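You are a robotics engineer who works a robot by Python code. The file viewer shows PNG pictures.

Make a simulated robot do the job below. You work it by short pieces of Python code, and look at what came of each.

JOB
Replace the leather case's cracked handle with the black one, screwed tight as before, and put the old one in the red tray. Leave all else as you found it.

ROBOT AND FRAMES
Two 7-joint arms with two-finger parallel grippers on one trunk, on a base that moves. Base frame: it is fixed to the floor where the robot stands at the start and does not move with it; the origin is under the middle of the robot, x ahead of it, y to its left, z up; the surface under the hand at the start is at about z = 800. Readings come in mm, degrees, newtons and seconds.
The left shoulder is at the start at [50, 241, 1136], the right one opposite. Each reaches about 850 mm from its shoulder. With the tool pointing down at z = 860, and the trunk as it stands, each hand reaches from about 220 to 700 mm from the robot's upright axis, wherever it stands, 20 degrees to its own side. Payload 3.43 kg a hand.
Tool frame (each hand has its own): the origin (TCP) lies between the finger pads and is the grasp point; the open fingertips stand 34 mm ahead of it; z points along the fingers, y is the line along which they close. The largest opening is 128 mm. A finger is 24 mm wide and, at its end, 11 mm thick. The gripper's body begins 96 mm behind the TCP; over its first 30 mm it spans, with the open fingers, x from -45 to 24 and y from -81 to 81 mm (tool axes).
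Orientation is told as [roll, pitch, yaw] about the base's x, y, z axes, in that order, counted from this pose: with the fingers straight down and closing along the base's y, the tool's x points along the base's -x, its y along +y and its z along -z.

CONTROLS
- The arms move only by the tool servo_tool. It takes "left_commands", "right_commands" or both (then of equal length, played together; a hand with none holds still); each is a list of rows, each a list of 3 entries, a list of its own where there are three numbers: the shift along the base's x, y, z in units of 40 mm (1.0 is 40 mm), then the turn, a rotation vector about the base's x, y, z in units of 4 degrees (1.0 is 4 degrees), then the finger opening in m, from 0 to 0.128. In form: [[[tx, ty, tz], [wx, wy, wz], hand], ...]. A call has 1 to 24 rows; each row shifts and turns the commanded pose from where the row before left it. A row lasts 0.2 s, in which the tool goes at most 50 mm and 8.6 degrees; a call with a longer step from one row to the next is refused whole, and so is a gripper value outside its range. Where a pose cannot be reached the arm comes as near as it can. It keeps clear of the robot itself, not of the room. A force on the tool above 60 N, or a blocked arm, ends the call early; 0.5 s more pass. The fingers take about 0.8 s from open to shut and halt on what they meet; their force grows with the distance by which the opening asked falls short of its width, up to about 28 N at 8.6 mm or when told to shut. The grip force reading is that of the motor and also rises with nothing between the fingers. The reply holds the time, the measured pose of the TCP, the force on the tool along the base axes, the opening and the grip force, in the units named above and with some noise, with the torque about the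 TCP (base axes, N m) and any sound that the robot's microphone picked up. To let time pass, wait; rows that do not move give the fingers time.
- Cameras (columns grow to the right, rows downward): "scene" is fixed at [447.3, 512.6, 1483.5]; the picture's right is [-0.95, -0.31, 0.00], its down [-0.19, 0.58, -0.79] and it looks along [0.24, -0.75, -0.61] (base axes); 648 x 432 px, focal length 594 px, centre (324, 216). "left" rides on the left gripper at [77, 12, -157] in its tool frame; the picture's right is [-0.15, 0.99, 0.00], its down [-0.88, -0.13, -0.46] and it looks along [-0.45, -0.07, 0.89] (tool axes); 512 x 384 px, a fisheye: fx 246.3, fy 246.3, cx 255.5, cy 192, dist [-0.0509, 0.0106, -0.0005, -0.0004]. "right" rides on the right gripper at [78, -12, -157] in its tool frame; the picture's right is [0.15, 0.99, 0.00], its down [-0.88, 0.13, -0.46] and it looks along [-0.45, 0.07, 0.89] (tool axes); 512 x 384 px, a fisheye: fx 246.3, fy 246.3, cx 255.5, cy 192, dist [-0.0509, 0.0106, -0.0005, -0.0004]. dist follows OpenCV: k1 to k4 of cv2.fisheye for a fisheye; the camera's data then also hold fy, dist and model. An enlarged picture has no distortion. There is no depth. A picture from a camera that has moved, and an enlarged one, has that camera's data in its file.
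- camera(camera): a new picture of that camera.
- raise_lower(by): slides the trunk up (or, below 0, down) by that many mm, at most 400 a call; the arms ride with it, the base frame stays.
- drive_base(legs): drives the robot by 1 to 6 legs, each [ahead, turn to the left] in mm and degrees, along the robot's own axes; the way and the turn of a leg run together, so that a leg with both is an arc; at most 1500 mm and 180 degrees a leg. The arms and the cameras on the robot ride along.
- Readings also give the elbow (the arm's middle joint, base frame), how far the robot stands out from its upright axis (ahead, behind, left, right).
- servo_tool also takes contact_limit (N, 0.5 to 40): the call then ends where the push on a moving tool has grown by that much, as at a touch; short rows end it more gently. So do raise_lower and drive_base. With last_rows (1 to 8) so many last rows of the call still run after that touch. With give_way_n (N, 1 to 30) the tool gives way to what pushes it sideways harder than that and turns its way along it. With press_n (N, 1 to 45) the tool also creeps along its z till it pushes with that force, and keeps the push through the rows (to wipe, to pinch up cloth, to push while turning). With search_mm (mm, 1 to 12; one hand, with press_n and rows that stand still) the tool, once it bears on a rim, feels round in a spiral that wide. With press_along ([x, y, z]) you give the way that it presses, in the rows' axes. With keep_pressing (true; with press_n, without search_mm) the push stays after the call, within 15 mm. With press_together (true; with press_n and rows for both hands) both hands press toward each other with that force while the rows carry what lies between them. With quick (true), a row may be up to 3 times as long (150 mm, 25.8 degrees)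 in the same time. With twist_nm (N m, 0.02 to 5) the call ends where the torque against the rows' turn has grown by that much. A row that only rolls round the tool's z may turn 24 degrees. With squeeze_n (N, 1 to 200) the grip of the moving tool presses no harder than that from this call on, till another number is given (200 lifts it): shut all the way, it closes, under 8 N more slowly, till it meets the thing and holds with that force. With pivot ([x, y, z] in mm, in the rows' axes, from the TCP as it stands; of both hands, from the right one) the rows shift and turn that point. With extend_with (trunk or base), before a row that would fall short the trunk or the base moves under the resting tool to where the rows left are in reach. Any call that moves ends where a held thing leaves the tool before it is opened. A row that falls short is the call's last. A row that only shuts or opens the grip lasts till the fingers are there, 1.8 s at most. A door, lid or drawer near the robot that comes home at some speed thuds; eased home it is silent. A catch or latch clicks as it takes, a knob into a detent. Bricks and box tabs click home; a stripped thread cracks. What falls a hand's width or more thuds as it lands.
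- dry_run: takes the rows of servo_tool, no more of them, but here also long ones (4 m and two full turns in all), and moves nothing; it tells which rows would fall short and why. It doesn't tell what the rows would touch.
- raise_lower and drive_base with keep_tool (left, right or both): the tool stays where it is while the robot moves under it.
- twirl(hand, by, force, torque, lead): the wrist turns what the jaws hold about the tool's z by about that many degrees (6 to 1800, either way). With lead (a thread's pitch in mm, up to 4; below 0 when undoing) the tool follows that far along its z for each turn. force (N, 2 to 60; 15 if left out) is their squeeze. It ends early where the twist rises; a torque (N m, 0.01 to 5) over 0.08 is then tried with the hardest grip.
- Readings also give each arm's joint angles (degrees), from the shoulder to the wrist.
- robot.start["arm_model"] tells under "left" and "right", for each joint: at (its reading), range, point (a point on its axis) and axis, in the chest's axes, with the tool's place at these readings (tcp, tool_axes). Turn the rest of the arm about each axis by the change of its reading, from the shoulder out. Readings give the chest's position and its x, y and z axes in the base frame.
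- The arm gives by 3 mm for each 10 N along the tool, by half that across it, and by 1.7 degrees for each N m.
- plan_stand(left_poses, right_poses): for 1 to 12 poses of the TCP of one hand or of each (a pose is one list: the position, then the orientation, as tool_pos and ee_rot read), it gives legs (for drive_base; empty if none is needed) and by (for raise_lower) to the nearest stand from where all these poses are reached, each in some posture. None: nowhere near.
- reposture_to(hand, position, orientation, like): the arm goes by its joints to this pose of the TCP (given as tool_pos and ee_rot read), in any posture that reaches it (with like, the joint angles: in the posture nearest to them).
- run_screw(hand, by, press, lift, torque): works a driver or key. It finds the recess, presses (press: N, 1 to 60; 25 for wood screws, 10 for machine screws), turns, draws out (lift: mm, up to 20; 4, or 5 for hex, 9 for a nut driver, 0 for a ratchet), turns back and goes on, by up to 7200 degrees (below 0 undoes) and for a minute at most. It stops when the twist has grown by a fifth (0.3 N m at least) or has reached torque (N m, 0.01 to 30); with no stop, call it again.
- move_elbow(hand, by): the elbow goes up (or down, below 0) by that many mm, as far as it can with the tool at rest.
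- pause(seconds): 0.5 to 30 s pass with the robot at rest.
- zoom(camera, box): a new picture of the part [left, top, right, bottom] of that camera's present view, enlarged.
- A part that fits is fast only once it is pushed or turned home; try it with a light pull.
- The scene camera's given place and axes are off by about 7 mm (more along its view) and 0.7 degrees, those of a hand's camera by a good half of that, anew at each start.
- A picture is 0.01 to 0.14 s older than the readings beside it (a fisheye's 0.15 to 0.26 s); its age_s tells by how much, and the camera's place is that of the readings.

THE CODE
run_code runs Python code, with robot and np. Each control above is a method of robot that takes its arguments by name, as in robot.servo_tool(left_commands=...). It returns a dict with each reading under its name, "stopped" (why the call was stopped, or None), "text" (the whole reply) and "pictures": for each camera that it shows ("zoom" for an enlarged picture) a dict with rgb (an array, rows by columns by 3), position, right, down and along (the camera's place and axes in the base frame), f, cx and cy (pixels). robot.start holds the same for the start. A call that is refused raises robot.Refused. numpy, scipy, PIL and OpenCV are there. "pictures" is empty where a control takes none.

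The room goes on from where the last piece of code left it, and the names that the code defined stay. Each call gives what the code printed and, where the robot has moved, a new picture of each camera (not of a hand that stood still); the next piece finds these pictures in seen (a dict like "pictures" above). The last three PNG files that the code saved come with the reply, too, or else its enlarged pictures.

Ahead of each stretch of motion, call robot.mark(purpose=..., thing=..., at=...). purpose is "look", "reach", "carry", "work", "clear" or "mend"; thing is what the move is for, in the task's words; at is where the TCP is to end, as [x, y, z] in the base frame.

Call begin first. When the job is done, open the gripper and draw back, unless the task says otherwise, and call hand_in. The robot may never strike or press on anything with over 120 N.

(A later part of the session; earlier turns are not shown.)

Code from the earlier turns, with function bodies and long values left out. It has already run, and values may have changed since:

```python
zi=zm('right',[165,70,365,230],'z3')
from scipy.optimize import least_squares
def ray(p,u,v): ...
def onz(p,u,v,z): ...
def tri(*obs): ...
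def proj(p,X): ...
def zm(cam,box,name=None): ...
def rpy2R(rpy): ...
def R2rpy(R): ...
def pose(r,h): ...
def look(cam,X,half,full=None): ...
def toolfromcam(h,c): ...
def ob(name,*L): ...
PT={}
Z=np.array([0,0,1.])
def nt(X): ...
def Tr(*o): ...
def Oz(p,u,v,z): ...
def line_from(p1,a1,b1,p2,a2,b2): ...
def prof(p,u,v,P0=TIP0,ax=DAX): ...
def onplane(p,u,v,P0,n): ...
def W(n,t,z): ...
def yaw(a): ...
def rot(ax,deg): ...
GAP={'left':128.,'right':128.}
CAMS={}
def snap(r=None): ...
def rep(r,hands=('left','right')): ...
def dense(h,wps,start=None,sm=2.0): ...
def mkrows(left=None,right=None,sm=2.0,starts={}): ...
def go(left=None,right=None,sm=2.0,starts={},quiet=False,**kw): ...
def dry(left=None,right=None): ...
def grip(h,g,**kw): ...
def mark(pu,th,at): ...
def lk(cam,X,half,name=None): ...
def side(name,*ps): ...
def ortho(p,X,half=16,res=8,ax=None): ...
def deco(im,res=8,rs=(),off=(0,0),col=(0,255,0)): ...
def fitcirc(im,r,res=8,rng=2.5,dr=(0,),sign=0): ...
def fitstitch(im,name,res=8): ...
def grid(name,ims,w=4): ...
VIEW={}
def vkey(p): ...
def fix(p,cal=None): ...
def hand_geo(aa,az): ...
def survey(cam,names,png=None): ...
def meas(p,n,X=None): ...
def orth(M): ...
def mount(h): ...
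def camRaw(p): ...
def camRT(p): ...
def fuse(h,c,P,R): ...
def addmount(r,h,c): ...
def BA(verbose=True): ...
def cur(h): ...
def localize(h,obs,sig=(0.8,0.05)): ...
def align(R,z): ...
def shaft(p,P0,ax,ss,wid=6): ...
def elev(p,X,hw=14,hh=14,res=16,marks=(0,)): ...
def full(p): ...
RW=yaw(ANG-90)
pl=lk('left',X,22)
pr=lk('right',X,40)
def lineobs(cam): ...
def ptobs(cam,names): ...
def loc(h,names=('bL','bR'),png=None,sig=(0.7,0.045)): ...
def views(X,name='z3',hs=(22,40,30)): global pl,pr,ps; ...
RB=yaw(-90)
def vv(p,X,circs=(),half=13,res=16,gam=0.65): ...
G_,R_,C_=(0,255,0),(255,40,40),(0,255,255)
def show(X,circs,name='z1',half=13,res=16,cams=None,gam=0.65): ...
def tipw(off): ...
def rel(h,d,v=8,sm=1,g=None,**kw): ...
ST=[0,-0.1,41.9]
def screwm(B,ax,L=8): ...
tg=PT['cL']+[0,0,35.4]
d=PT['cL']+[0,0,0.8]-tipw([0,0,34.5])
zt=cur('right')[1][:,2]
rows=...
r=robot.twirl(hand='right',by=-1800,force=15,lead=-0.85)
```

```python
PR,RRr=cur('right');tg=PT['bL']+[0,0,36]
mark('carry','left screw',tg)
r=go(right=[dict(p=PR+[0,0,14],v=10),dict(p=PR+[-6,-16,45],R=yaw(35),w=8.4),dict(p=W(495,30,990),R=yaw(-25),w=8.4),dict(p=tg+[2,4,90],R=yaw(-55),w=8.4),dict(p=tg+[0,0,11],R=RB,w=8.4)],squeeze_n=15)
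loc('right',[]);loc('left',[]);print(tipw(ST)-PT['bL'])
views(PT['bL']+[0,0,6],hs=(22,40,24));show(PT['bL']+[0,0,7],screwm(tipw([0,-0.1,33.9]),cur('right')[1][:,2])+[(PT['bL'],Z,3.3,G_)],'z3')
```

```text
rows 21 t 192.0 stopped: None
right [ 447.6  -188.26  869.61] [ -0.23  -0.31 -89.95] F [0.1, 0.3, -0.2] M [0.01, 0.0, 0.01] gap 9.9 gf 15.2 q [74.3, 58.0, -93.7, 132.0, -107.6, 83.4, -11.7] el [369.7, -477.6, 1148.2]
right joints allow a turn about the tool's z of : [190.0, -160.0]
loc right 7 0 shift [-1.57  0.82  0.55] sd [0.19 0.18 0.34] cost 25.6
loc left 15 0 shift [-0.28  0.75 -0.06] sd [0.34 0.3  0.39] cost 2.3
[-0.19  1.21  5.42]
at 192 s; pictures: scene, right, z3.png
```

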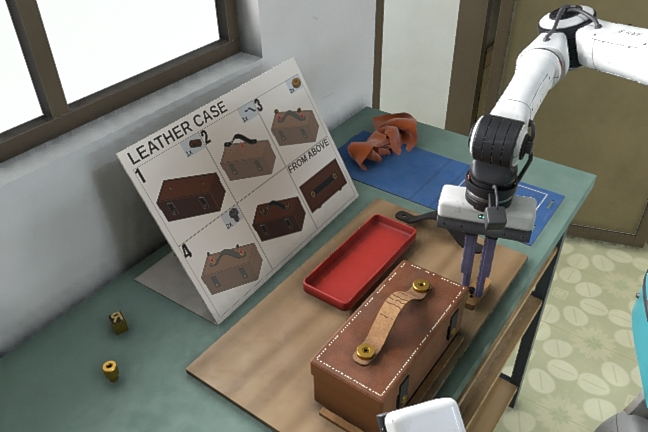

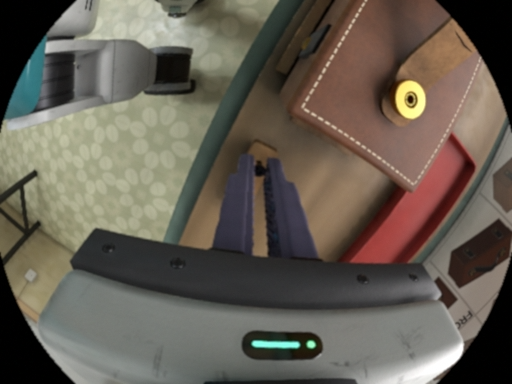

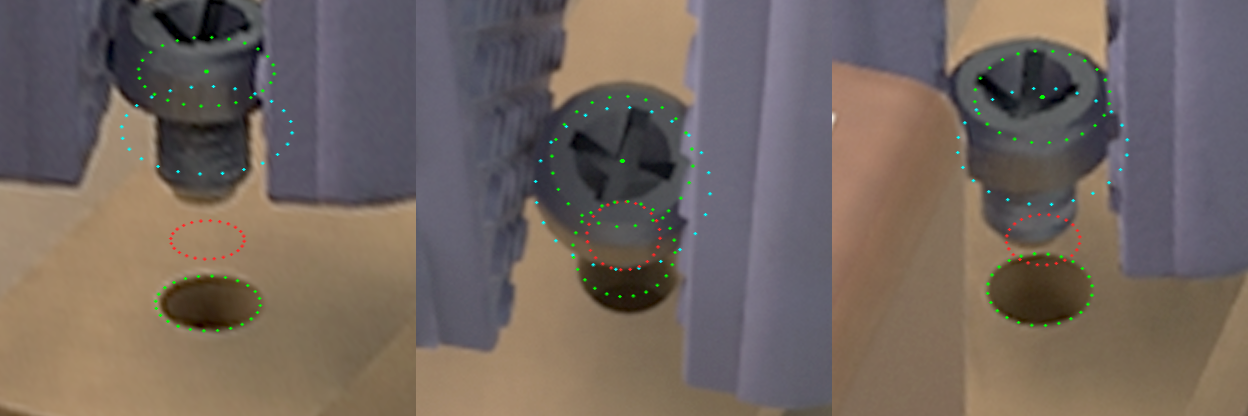

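```python
def loc(h,names=(),png=None,sig=(0.7,0.045),extra=()):
    k=vkey(CAMS[h]);VIEW[k]=np.zeros(6)
    po,ims=ptobs(h,names);obs=lineobs(h)+po+list(extra)
    if png and ims: grid(png,ims,len(ims))
    def res(v,obs):
        VIEW[k]=v;out=[]
        for X,e,p,u,v_ in obs:
            o,d=ray(fix(p),u,v_);w=X-o;s=0.08+0.0003*np.linalg.norm(w)
            if e is None: out+=list((w-d*(w@d))/s)
            else: n=np.cross(d,e);out.append(w@n/np.linalg.norm(n)/s)
        return np.concatenate([out,v/np.repeat(sig,3)])
    s=least_squares(res,np.zeros(6),args=(obs,))
    while s.cost>9 and len(obs)>4:
        c=[least_squares(res,np.zeros(6),args=(obs[:i]+obs[i+1:],)) for i in range(len(obs))];i=int(np.argmin([x.cost for x in c]));print(' drop',nt(obs[i][0]));obs.pop(i);s=c[i]
    VIEW[k]=s.x
    Rc=camRT(CAMS[h])[1];C=Rc@np.linalg.inv(s.jac.T@s.jac)[:3,:3]@Rc.T
    print('loc',h,len(obs),'shift',Rc@s.x[:3],'sd',np.sqrt(np.diag(C)),'cost',round(s.cost,1))
print(CAMS['right']['position'],CAMS['left']['position'],pr['position'],pl['position'])
loc('right');print(tipw(ST)-PT['bL'])
views(PT['bL']+[0,0,6],hs=(22,40,24));show(PT['bL']+[0,0,9],screwm(tipw([0,-0.1,33.9]),cur('right')[1][:,2])+[(PT['bL'],Z,3.3,G_)],'z3')
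```

```text
[ 436.2 -109.3 1026.7] [ 361.8  287.1 1121. ] [ 436.2 -109.3 1026.7] [ 361.8  287.1 1121. ]
 drop [489.08  20.73 896.07]
 drop [570.69  38.54 896.04]
 drop [556.24  20.53 896.04]
loc right 4 shift [-1.47  0.84 -0.02] sd [0.17 0.17 0.27] cost 7.0
[-0.15  1.28  4.83]
at 192 s; pictures: z3.png
```

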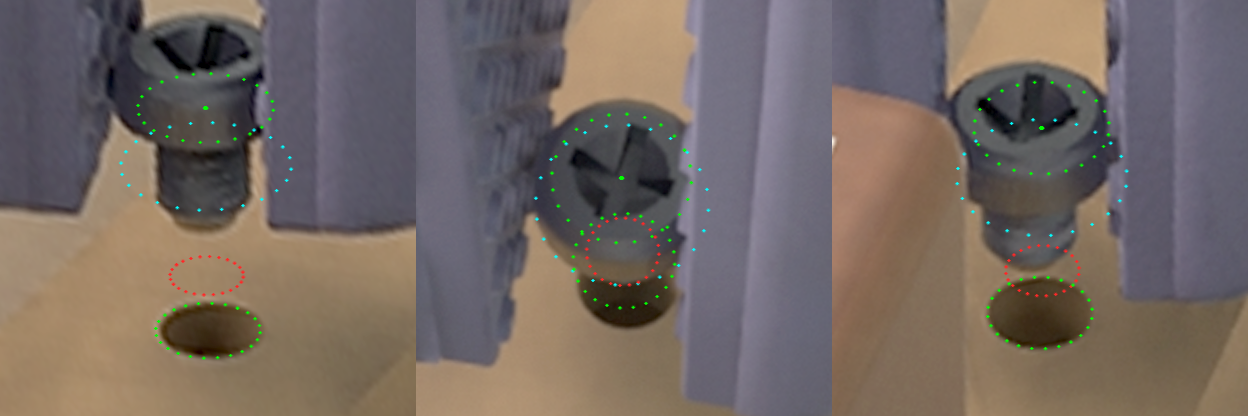

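```python
print([(c,CAMS[c]['age_s']) for c in CAMS])
def still(s=0.5):
    r=robot.pause(seconds=s);snap(r);return r
r=still();loc('right');loc('left');print(tipw(ST)-PT['bL'])
views(PT['bL']+[0,0,6],hs=(22,40,24));show(PT['bL']+[0,0,8],screwm(tipw([0,-0.1,33.9]),cur('right')[1][:,2])+[(PT['bL'],Z,3.3,G_)],'z3')
```

```text
[('left', 0.205), ('right', 0.158), ('scene', 0.09)]
loc right 7 shift [-0.32  0.29  0.22] sd [0.17 0.14 0.24] cost 0.3
loc left 14 shift [-0.29  0.67 -0.  ] sd [0.33 0.29 0.38] cost 1.8
[1.02 1.01 5.03]
at 193 s; pictures: scene, z3.png
```

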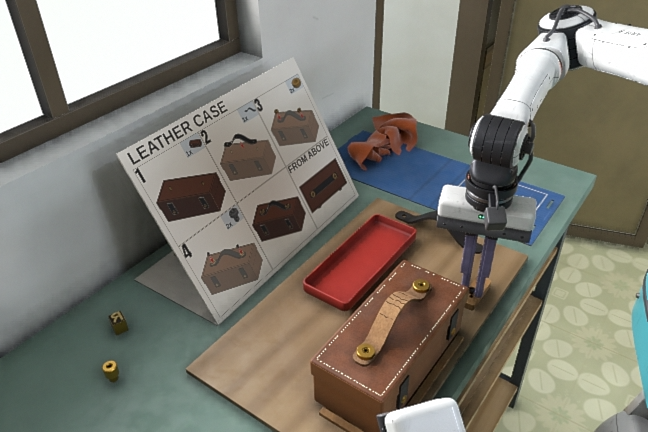

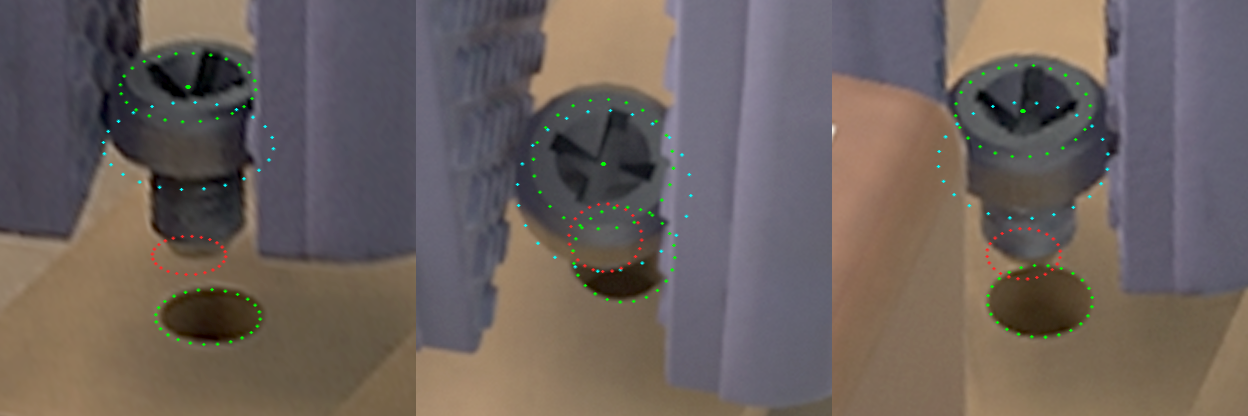

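```python
def mkrows(left=None,right=None,sm=2.0,starts={}):
    rows={h:dense(h,w,starts.get(h),sm) for h,w in (('left',left),('right',right)) if w}
    n=max(map(len,rows.values()))+SETTLE[0]
    for h in rows: rows[h]+=[[[0,0,0],[0,0,0],rows[h][-1][2]]]*(n-len(rows[h]))
    return rows,n
SETTLE=[1]
PR,RRr=cur('right')
r=go(right=[dict(p=PR+[-0.7,-1.0,-3.5],v=3),dict(p=PR+[-0.7,-1.0,-11.2],v=3)],sm=1,contact_limit=4)
loc('right');print(tipw([0,0,34.5])-PT['bL'])
views(PT['bL']+[0,0,6],hs=(22,40,24));show(PT['bL']+[0,0,4],screwm(tipw([0,-0.3,32.5]),cur('right')[1][:,2])+[(PT['bL'],Z,3.3,G_)],'z3')
```

```text
rows 6 t 193.9 stopped: None
right [ 445.23 -190.45  859.71] [ -0.17  -0.26 -90.12] F [-0.1, -0.8, 0.5] M [-0.02, 0.01, -0.01] gap 9.9 gf 15.6 q [72.8, 58.1, -94.6, 131.7, -109.6, 82.3, -11.4] el [365.5, -474.5, 1143.2]
right joints allow a turn about the tool's z of : [190.0, -160.0]
loc right 7 shift [ 0.32  1.4  -0.49] sd [0.16 0.13 0.23] cost 2.6
[-0.52 -0.26  1.84]
at 194 s; pictures: scene, right, z3.png
```

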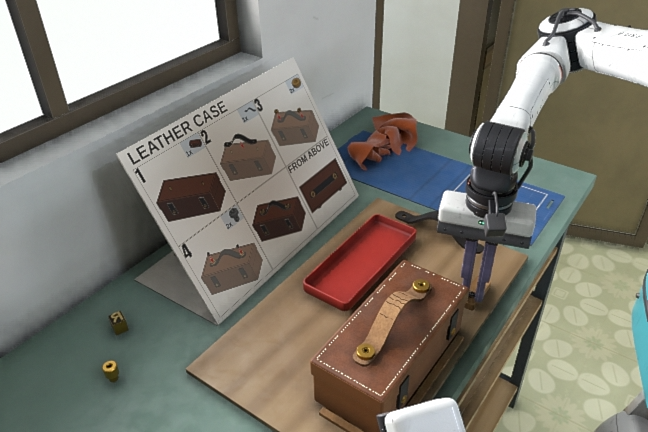

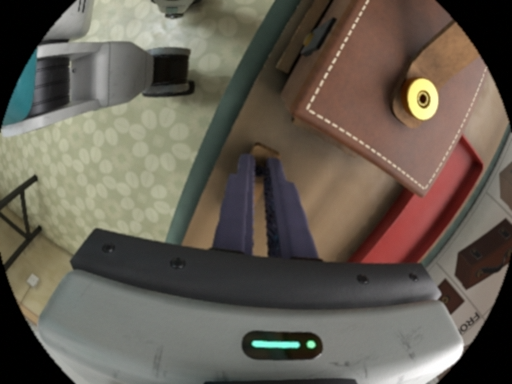

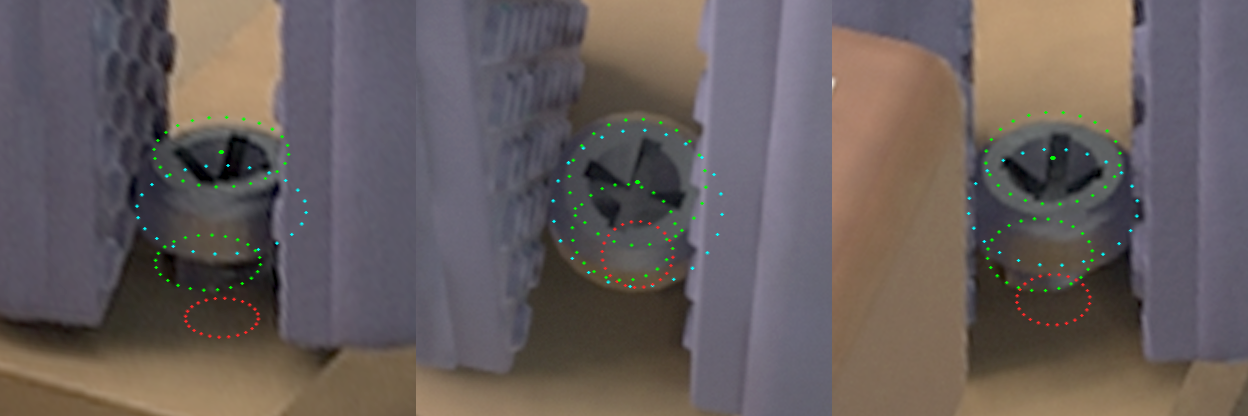

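```python
mark('clear','left screw',cur('right')[0]+[0,0,90])
r=grip('right',34)
PR,RRr=cur('right');tg=PT['cR']+[0,0,30.3]
mark('reach','right brass cap',tg)
r=go(right=[dict(p=PR+[0,0,30],v=25),dict(p=W(490,-30,962)),dict(p=tg+[-1,-4,30],R=RW),dict(p=tg+[0,0,11],v=14)])
loc('right',['cR'],'z1');print(tipw([0,0,34.5])-PT['cR'],R2rpy(cur('right')[1]))
views(PT['cR']+[0,0,6]);lk('scene',PT['bR'],24,'z2')
side('z1',deco(ortho(pr,PT['cR'],14,20),20,(3,4,5,11.4)),deco(ortho(lk('scene',PT['cL'],24),PT['cL'],14,20),20,(3,4,5,11.4)))
```

```text
t 194.7 stopped: None
right [ 445.17 -190.45  859.61] [ -0.22  -0.26 -90.12] F [-0.1, -0.3, 0.3] M [0.03, -0.04, -0.03] gap 33.9 gf 0.1 q [72.8, 58.1, -94.6, 131.6, -109.6, 82.3, -11.4] el [365.5, -474.5, 1143.2]
left_mean force : [0.0, 0.18, -0.52]
right_mean force : [0.01, 0.03, -0.05]
right joints allow a turn about the tool's z of : [190.0, -160.0]
rows 10 t 196.8 stopped: None
right [ 516.94 -103.61  946.94] [   0.11    0.33 -107.73] F [0.2, -0.6, -0.2] M [-0.01, 0.01, 0.01] gap 33.9 gf 0.0 q [85.3, 38.8, -87.6, 115.9, -93.7, 90.8, 7.8] el [444.6, -395.6, 1178.8]
right joints allow a turn about the tool's z of : [160.0, -180.0]
loc right 9 shift [-0.06  0.1   1.4 ] sd [0.18 0.22 0.23] cost 7.7
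[ 0.75 -0.67  7.34] [   0.09    0.33 -107.67]
at 197 s; pictures: scene, right, z3.png, z2.png, z1.png
```

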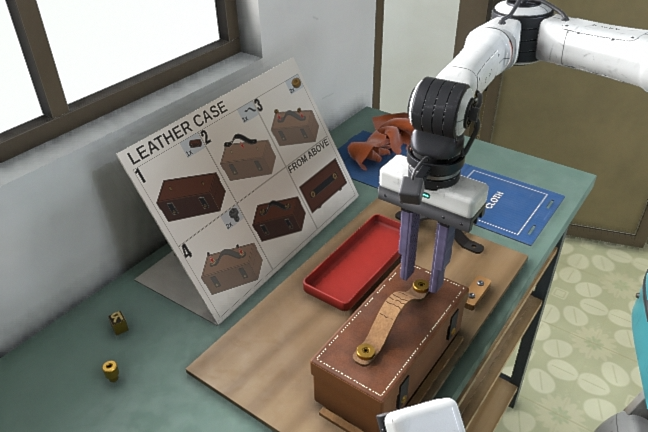

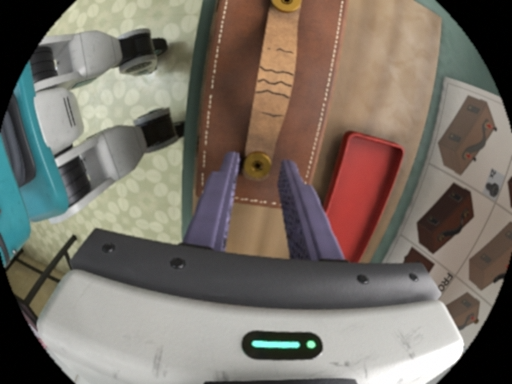

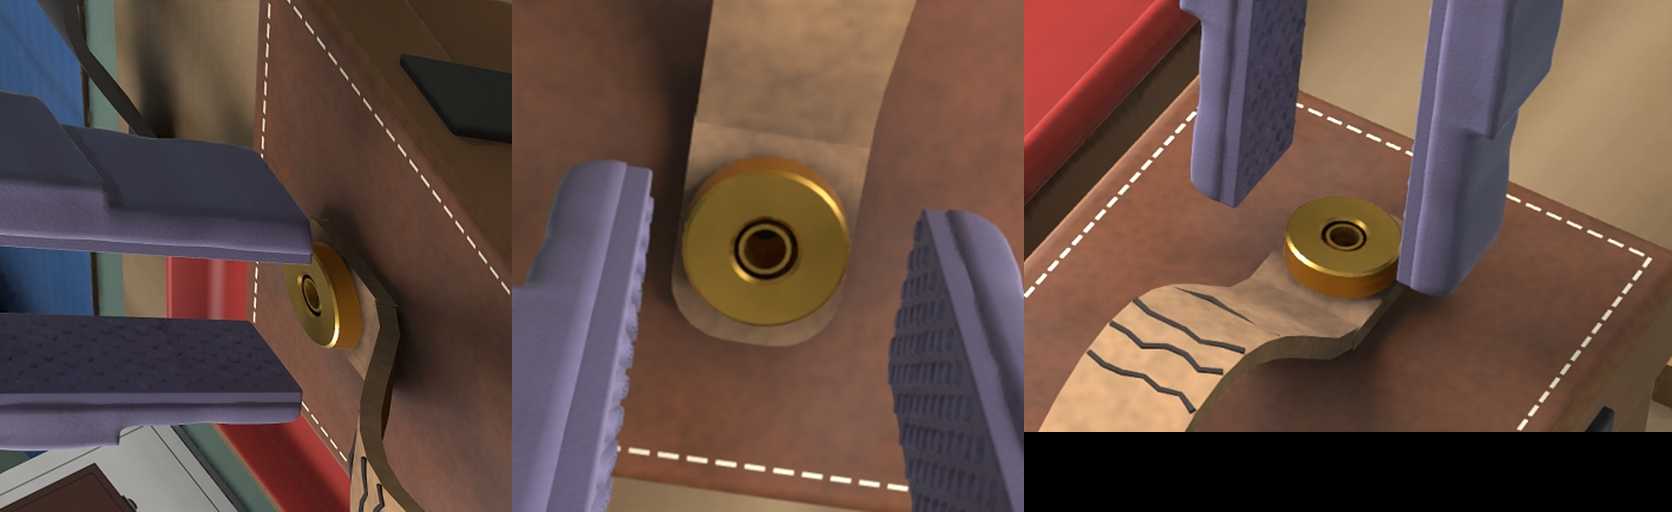

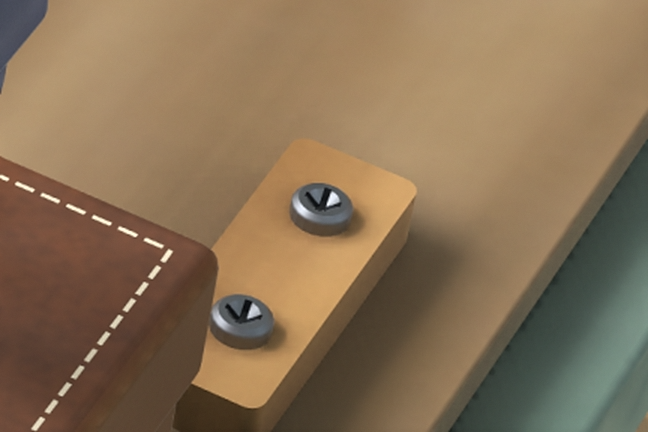

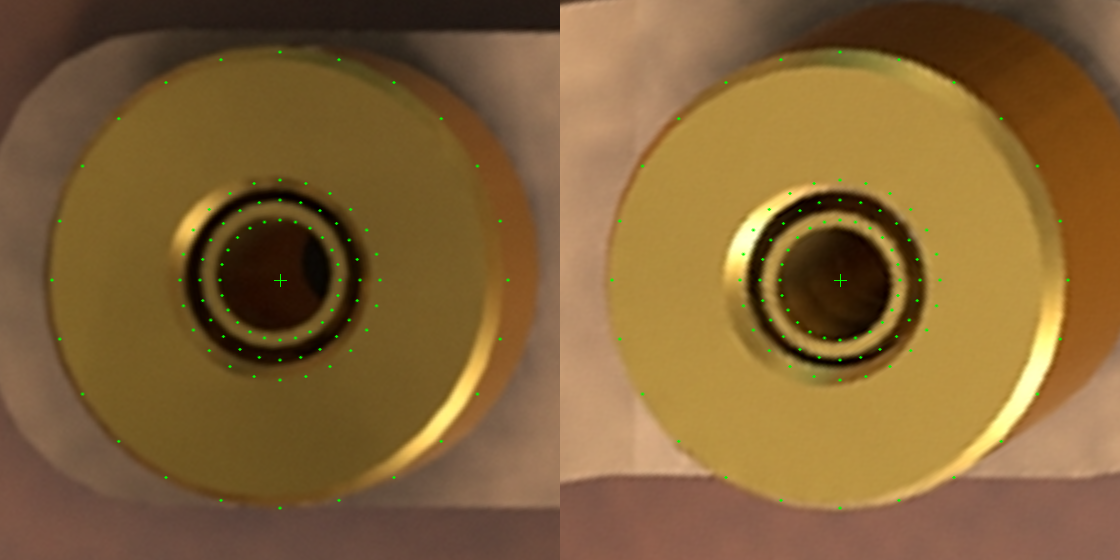

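```python
SETTLE[0]=0
r=rel('right',PT['cR']+[0,0,-3.8]-tipw([0,0,34.5]),v=6)
r=grip('right',0,squeeze_n=15)
loc('right');print(tipw([0,0,34.5])-PT['cR'])
views(PT['cR']+[0,0,0])
```

```text
rows 3 t 197.7 stopped: None
right [ 515.69 -103.13  934.44] [   0.07    0.4  -107.58] F [-0.9, 0.6, -0.8] M [0.03, 0.0, 0.01] gap 33.9 gf 0.0 q [84.0, 38.7, -88.4, 115.8, -95.3, 89.7, 7.8] el [443.5, -397.1, 1171.0]
right joints allow a turn about the tool's z of : [160.0, -180.0]
t 198.9 stopped: None
right [ 515.61 -103.06  934.39] [   0.06    0.4  -107.6 ] F [0.5, 0.1, 0.7] M [-0.02, 0.03, 0.02] gap 24.1 gf 13.8 q [84.0, 38.7, -88.4, 115.8, -95.3, 89.7, 7.8] el [443.5, -397.1, 1171.0]
left_mean force : [-0.02, -0.01, -0.87]
right_mean force : [0.19, -0.01, -0.1]
right joints allow a turn about the tool's z of : [160.0, -180.0]
loc right 8 shift [1.01 0.67 0.73] sd [0.18 0.26 0.22] cost 2.9
[ 0.45  0.54 -5.91]
at 199 s; pictures: scene, right, z3.png
```

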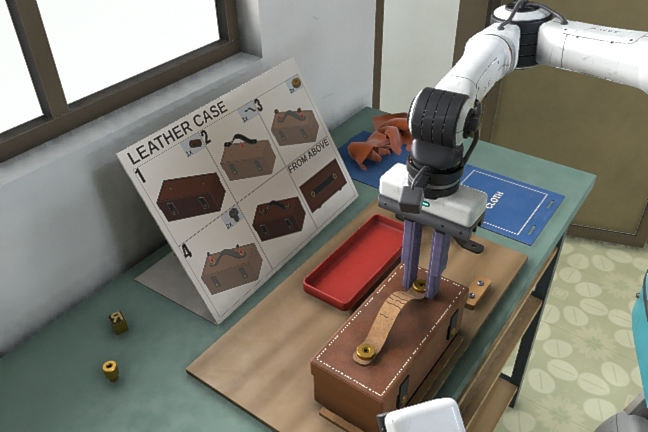

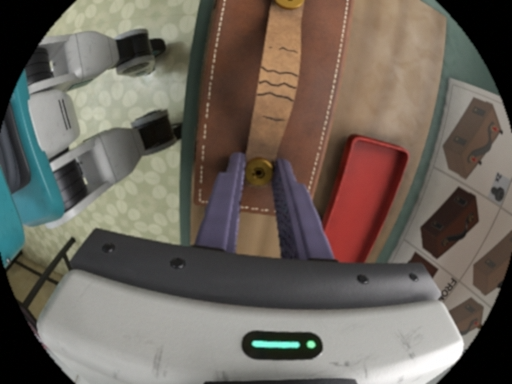

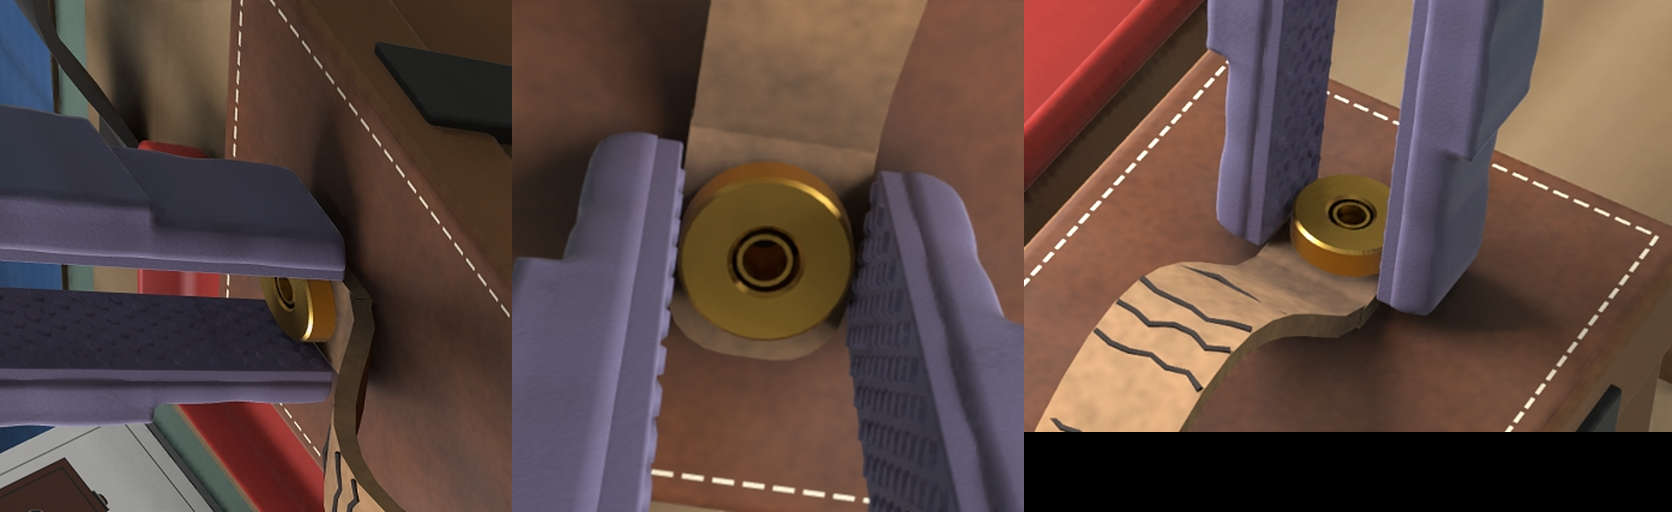

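```python
mark('mend','right brass cap',tg)
r=robot.servo_tool(right_commands=[[[0,0,0],[0,0,0],0.030],[[-0.3/40,-0.3/40,2.4/40],[0,0,0],0.030],[[0,0,0],[0,0,0],0.030],[[0,0,0],[0,0,0],0.0]]);GAP['right']=0;snap(r);rep(r,['right'])
loc('right');print(tipw([0,0,34.5])-PT['cR'])
views(PT['cR']+[0,0,0])
```

```text
t 201.0 stopped: None
right [ 515.5  -103.36  938.26] [   0.01    0.35 -107.68] F [-0.4, -1.0, 0.2] M [0.01, -0.01, 0.04] gap 21.2 gf 14.0 q [84.3, 38.7, -88.1, 115.8, -94.8, 90.1, 7.9] el [442.6, -395.2, 1171.8]
left_mean force : [-0.14, 0.11, -0.51]
right_mean force : [0.2, -0.36, 0.16]
right joints allow a turn about the tool's z of : [160.0, -180.0]
loc right 8 shift [0.82 0.9  0.39] sd [0.18 0.26 0.22] cost 2.0
[ 0.12  0.45 -2.38]
at 201 s; pictures: scene, right, z3.png
```

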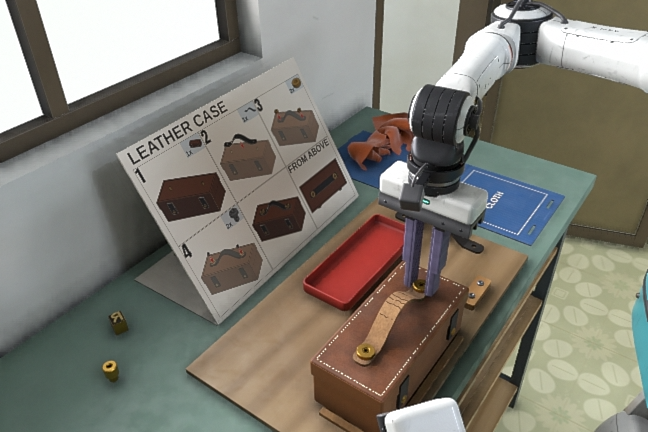

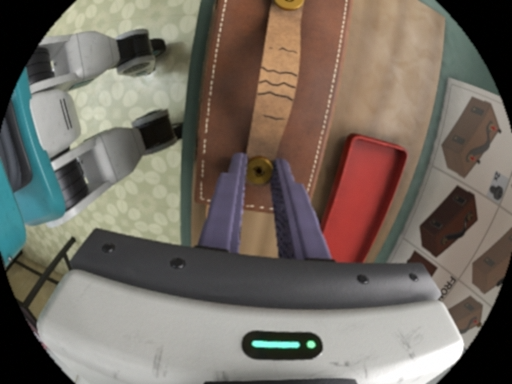

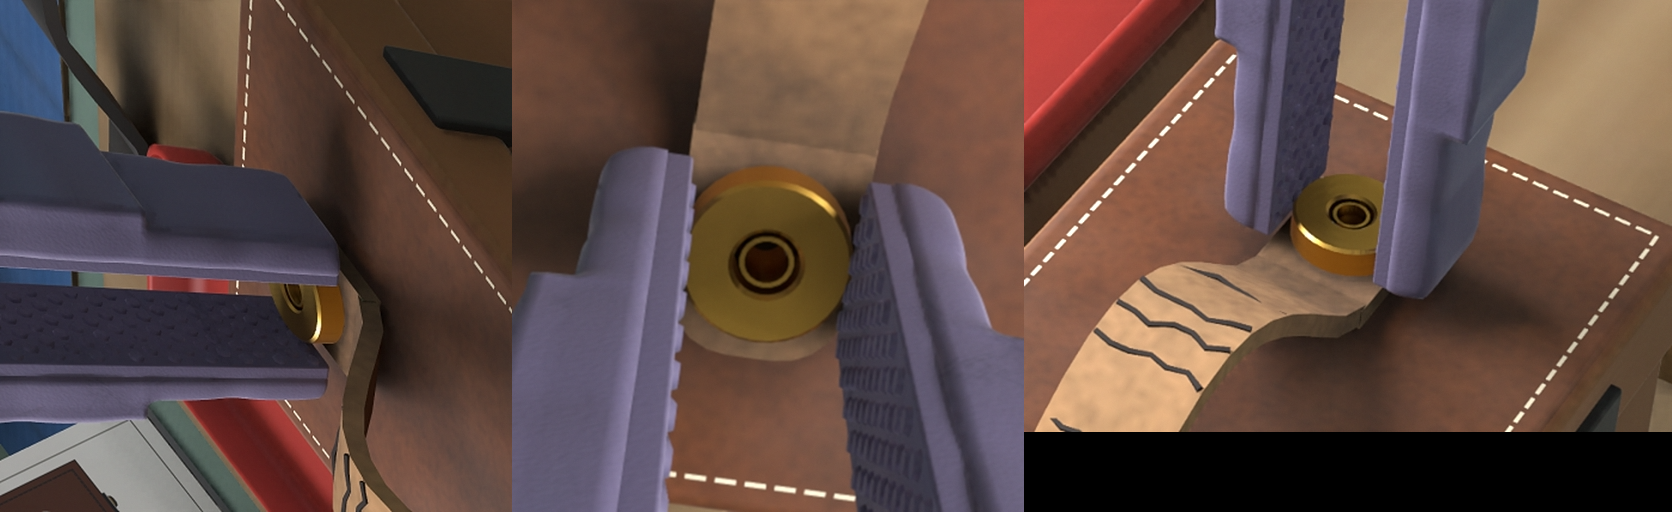

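```python
PR,RRr=cur('right');CR_PARK=W(640,145,810.6);CL_PARK=W(640,205,810.6);tg=CR_PARK+[0,0,38.5]
mark('carry','right brass cap',tg)
r=go(right=[dict(p=PR+[0,0,17],v=7),dict(p=W(570,72,968),v=30,R=RW),dict(p=W(632,130,945)),dict(p=tg+[0,0,30]),dict(p=tg+[0,0,4],v=18)])
views(CR_PARK+[0,0,8])
if not r['stopped'] and r['right_finger_gap']>19:
    r=rel('right',np.array([0,0,-5.5]),v=2.5,contact_limit=2)
    views(CR_PARK+[0,0,8],'z2')
```

```text
rows 12 t 203.7 stopped: None
right [653.37 -56.28 852.39] [   0.32   -0.04 -107.59] F [-0.8, -0.7, 0.5] M [0.03, 0.02, 0.0] gap 21.1 gf 14.2 q [77.7, 19.0, -91.1, 73.3, -100.0, 81.8, -14.1] el [480.8, -297.8, 1134.5]
right joints allow a turn about the tool's z of : [190.0, -150.0]
rows 4 t 205.1 stopped: stopped in row 4 (right hand): the force on the tool changed by as much as was asked; the commanded pose now lies on the row's line, as far along as the tool got
right [652.98 -57.19 849.74] [   0.29   -0.01 -107.61] F [-1.1, -0.4, 0.9] M [-0.02, 0.03, -0.02] gap 21.1 gf 13.9 q [77.4, 19.0, -91.2, 73.0, -100.2, 81.4, -14.2] el [474.3, -297.7, 1135.6]
right joints allow a turn about the tool's z of : [190.0, -150.0]
stopped in row 4 (right hand) : the force on the tool changed by as much as was asked; the commanded pose now lies on the row's line, as far along as the tool got
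at 205 s; pictures: scene, right, z3.png, z2.png
```

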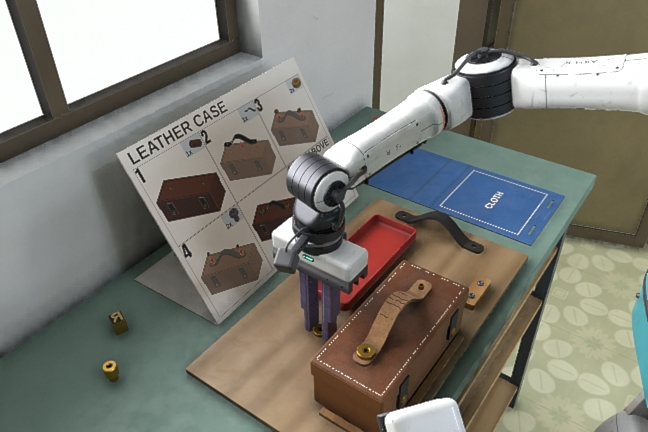

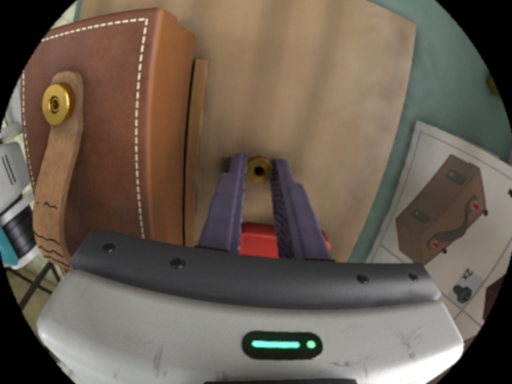

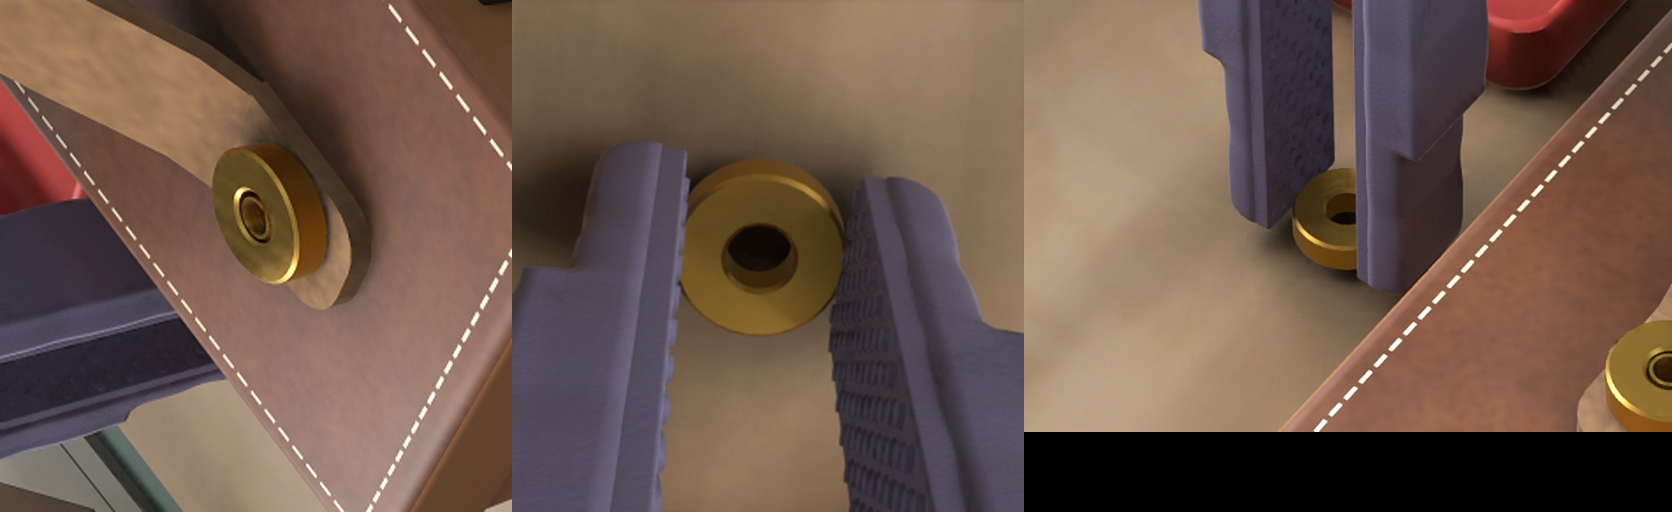

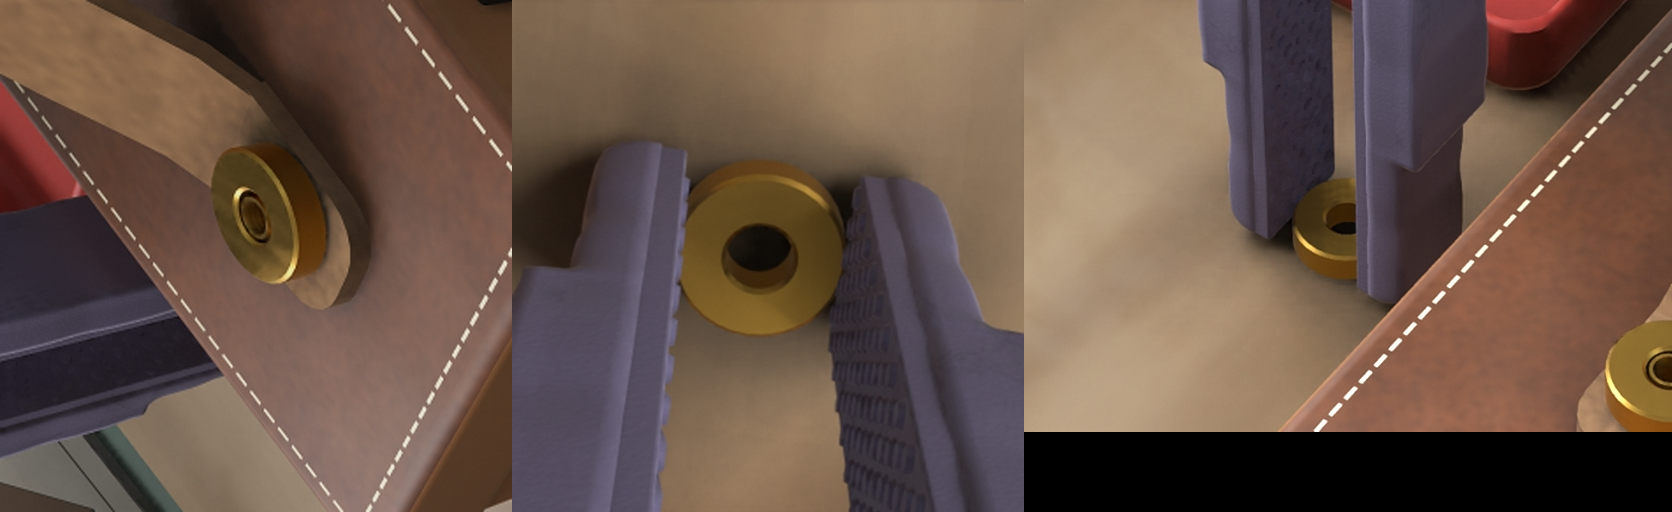

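```python
mark('clear','right brass cap',cur('right')[0]+[0,0,100])
r=grip('right',34)
PR,RRr=cur('right');tg=PT['cL']+[0,0,31.3]
mark('reach','left brass cap',tg)
SETTLE[0]=2
r=go(right=[dict(p=PR+[0,0,25],v=25),dict(p=W(628,170,960)),dict(p=W(560,200,975)),dict(p=tg+[3,-1,26],R=RW,v=32),dict(p=tg+[0,0,10],v=12)])
loc('right',['cL']);print(tipw([0,0,34.5])-PT['cL'],R2rpy(cur('right')[1]))
views(PT['cL']+[0,0,6])
```

```text
t 205.8 stopped: None
right [653.03 -57.24 849.69] [   0.29   -0.01 -107.61] F [0.5, 0.1, -0.2] M [0.0, -0.03, 0.0] gap 34.6 gf 0.0 q [77.4, 19.0, -91.2, 73.0, -100.2, 81.4, -14.2] el [474.3, -297.7, 1135.6]
left_mean force : [-0.13, -0.16, -0.82]
right_mean force : [-0.2, 0.33, -0.14]
right joints allow a turn about the tool's z of : [190.0, -150.0]
rows 12 t 208.3 stopped: None
right [560.98  36.13 946.61] [   0.04   -0.26 -108.16] F [-0.9, 0.3, 0.0] M [0.01, 0.02, -0.01] gap 34.6 gf 0.1 q [85.5, 11.1, -87.3, 88.5, -94.5, 92.0, 8.6] el [491.1, -257.3, 1177.5]
left_mean force : [0.38, 0.44, -0.81]
right_mean force : [-0.17, -0.34, 0.24]
right joints allow a turn about the tool's z of : [160.0, -180.0]
loc right 7 shift [0.17 0.04 0.62] sd [0.18 0.18 0.32] cost 7.8
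[-0.41  0.05  6.25] [   0.03   -0.27 -108.16]
at 208 s; pictures: scene, right, z3.png
```

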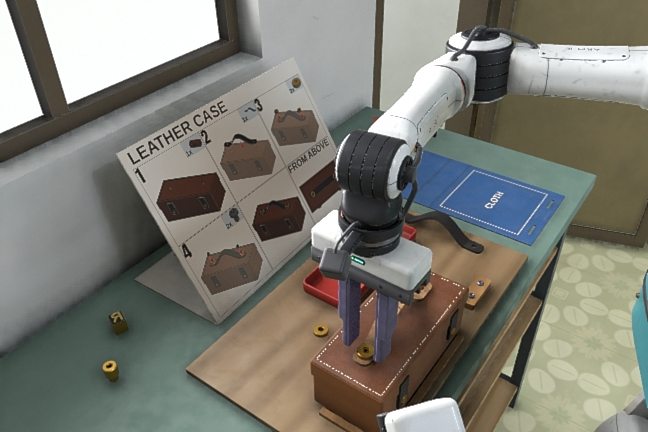

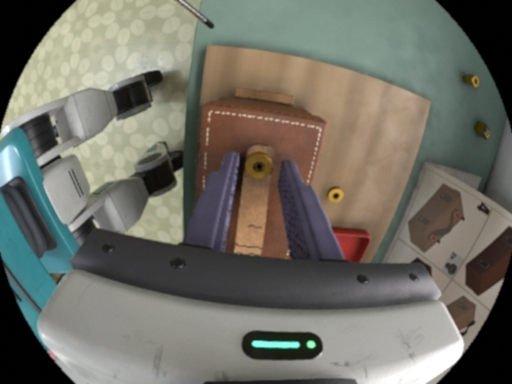

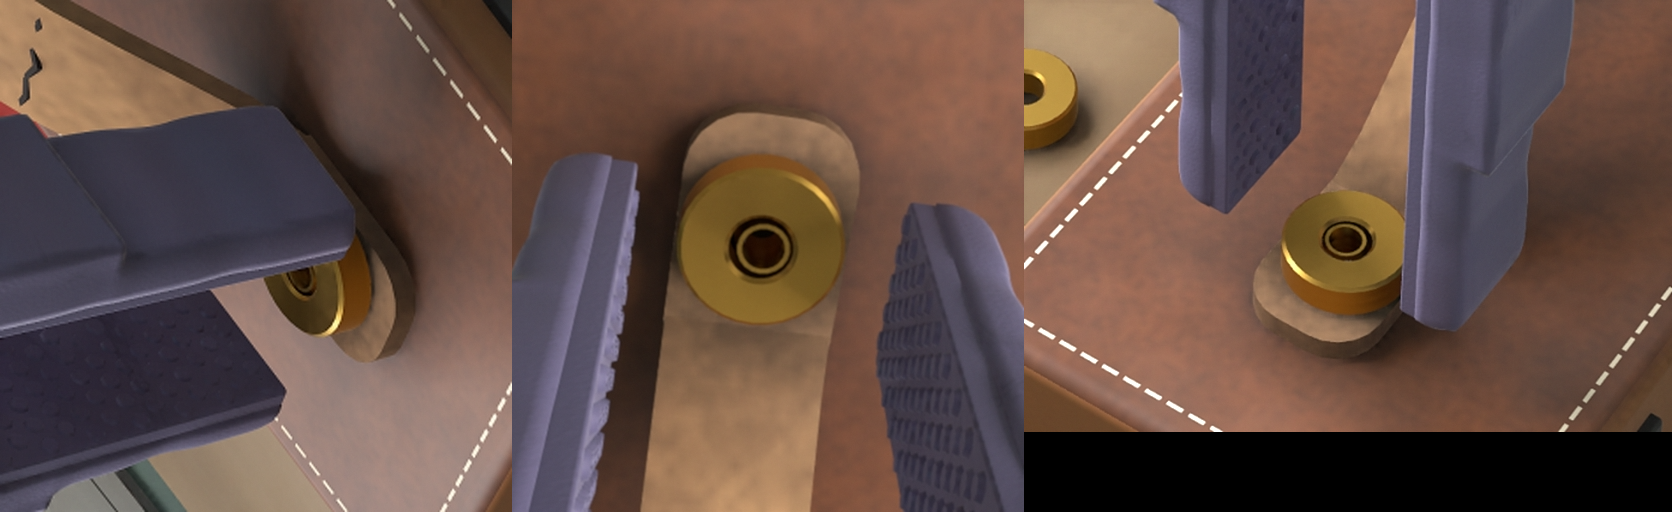

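```python
SETTLE[0]=0
r=rel('right',PT['cL']+[0,0,-2.6]-tipw([0,0,34.5]),v=6)
r=grip('right',0,squeeze_n=15)
loc('right');e=tipw([0,0,34.5])-PT['cL'];print(e)
if 20<r['right_finger_gap']<23.2:
    PR,RRr=cur('right');tg=CL_PARK+[0,0,41.2+e[2]]
    mark('carry','left brass cap',tg)
    r=go(right=[dict(p=PR+[0,0,17],v=7),dict(p=W(570,206,968),v=30,R=RW),dict(p=W(634,205,948)),dict(p=tg+[0,0,30]),dict(p=tg+[0,0,4],v=18)])
    if not r['stopped'] and r['right_finger_gap']>19:
        r=rel('right',np.array([0,0,-6]),v=2.5,contact_limit=2)
views(CL_PARK+[0,0,8],'z2')
```

```text
rows 3 t 209.3 stopped: None
right [561.67  35.9  938.26] [   0.07   -0.32 -108.25] F [-0.1, 0.2, 0.4] M [0.0, -0.01, 0.02] gap 34.6 gf 0.0 q [84.8, 11.1, -87.8, 88.3, -95.2, 91.3, 8.4] el [490.5, -255.1, 1171.2]
right joints allow a turn about the tool's z of : [160.0, -180.0]
t 210.6 stopped: None
right [561.23  35.69 938.68] [  -0.08   -0.12 -108.22] F [0.1, 0.1, 0.3] M [0.0, -0.02, -0.01] gap 22.1 gf 13.2 q [84.7, 11.2, -87.8, 88.4, -95.2, 91.1, 8.3] el [491.0, -258.5, 1171.9]
left_mean force : [-0.04, 0.11, -0.87]
right_mean force : [-0.08, -0.15, 0.0]
right joints allow a turn about the tool's z of : [160.0, -180.0]
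loc right 7 shift [ 0.4   0.42 -0.27] sd [0.18 0.17 0.32] cost 0.6
[ 0.11  0.13 -2.59]
rows 11 t 213.2 stopped: None
right [671.89  -0.   853.71] [  -0.02    0.18 -107.68] F [0.5, 0.2, -0.7] M [0.02, -0.02, 0.0] gap 22.1 gf 13.2 q [78.1, 6.9, -90.8, 58.2, -98.9, 81.8, -17.2] el [488.0, -232.1, 1134.7]
right joints allow a turn about the tool's z of : [190.0, -150.0]
rows 4 t 214.8 stopped: stopped in row 4 (right hand): the force on the tool changed by as much as was asked; the commanded pose now lies on the row's line, as far along as the tool got
right [670.99  -1.87 849.26] [   0.01    0.17 -107.7 ] F [-0.1, 1.2, 0.1] M [0.0, 0.02, -0.01] gap 22.1 gf 13.0 q [77.7, 7.1, -91.0, 58.4, -99.1, 81.3, -17.2] el [484.4, -233.4, 1130.4]
right joints allow a turn about the tool's z of : [190.0, -150.0]
stopped in row 4 (right hand) : the force on the tool changed by as much as was asked; the commanded pose now lies on the row's line, as far along as the tool got
at 215 s; pictures: scene, right, z2.png
```

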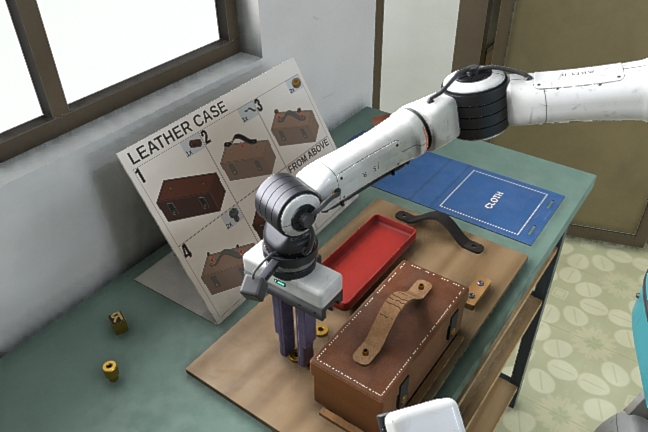

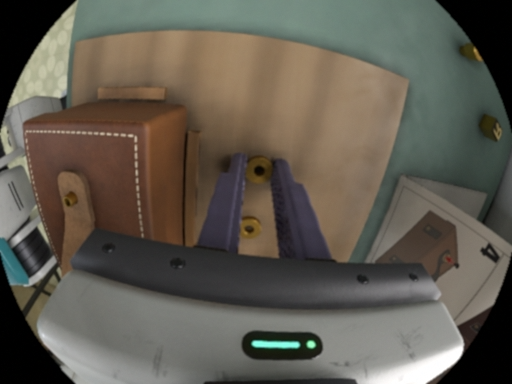

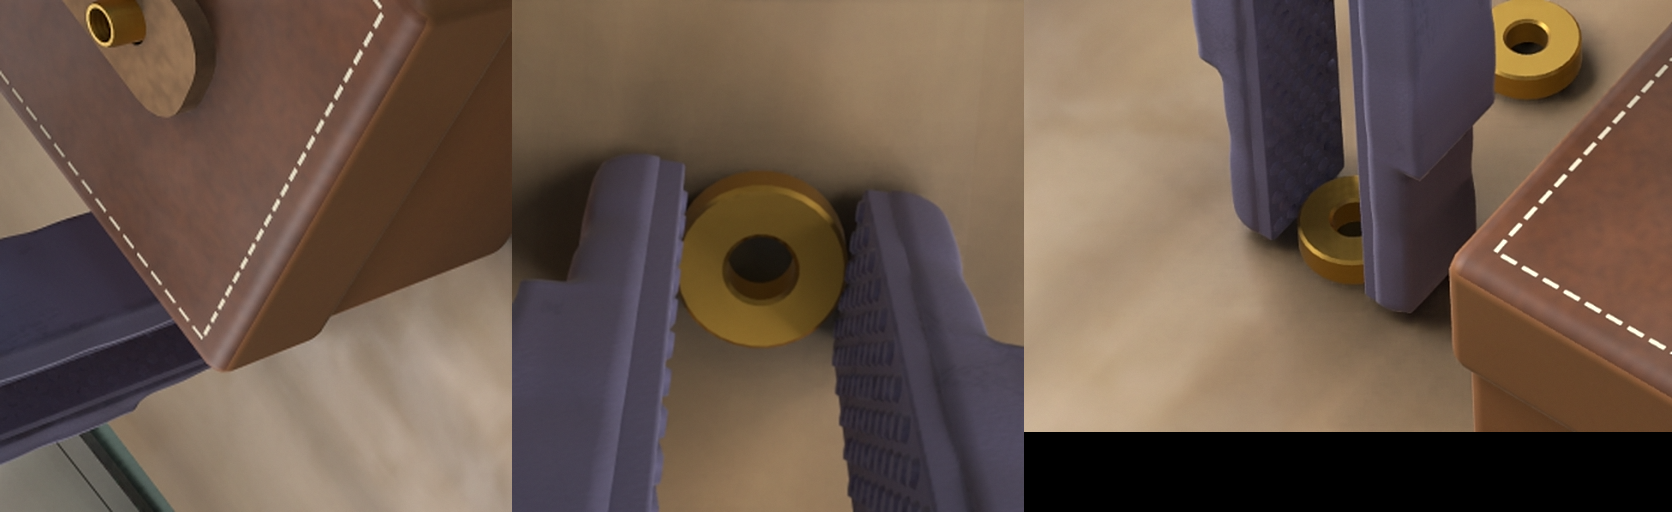

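```python
mark('clear','left brass cap',cur('right')[0]+[0,0,100])
r=grip('right',42)
PR,RRr=cur('right');MID=(PT['cL']+PT['cR'])/2;tg=np.array([MID[0],MID[1],954])
mark('reach','cracked handle',tg)
r=go(right=[dict(p=PR+[0,0,25],v=25),dict(p=W(625,190,965)),dict(p=W(565,150,998)),dict(p=tg+[4,1,42],R=RW,v=32),dict(p=tg,v=16)])
r=still();loc('right');e=nt(tipw([0,0,20])-MID);print(e,R2rpy(cur('right')[1]))
views(MID+[0,0,20],hs=(40,60,50))
TR=[nt(Oz(zi,u,v,830)) for u,v in [(105,288),(315,380),(275,448),(74,365)]];print(TR,np.mean(TR,0))
```

```text
t 215.5 stopped: None
right [671.08  -1.98 849.17] [   0.01    0.16 -107.7 ] F [0.2, 0.0, 0.0] M [-0.02, 0.0, -0.02] gap 42.1 gf 0.1 q [77.7, 7.1, -91.0, 58.3, -99.1, 81.3, -17.2] el [484.4, -233.4, 1130.4]
left_mean force : [0.25, -0.05, -1.18]
right_mean force : [-0.01, 0.28, -0.1]
right joints allow a turn about the tool's z of : [190.0, -150.0]
rows 12 t 218.2 stopped: None
right [538.89 -34.27 952.93] [  -0.21   -0.04 -107.7 ] F [-0.2, -0.6, 0.5] M [-0.02, 0.0, -0.01] gap 42.1 gf 0.0 q [85.3, 24.6, -86.3, 103.4, -93.5, 92.7, 9.4] el [480.2, -328.0, 1175.4]
right joints allow a turn about the tool's z of : [160.0, -180.0]
loc right 11 shift [0.55 0.84 0.05] sd [0.18 0.19 0.18] cost 1.2
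[ 0.45  0.25 26.67] [  -0.21    0.05 -107.71]
[array([ 626.54, -135.07,  830.  ]), array([623.58,  88.59, 830.  ]), array([714.88,  92.67, 830.  ]), array([ 715.44, -134.84,  830.  ])] [670.11 -22.16 830.  ]
at 219 s; pictures: scene, right, z3.png
```

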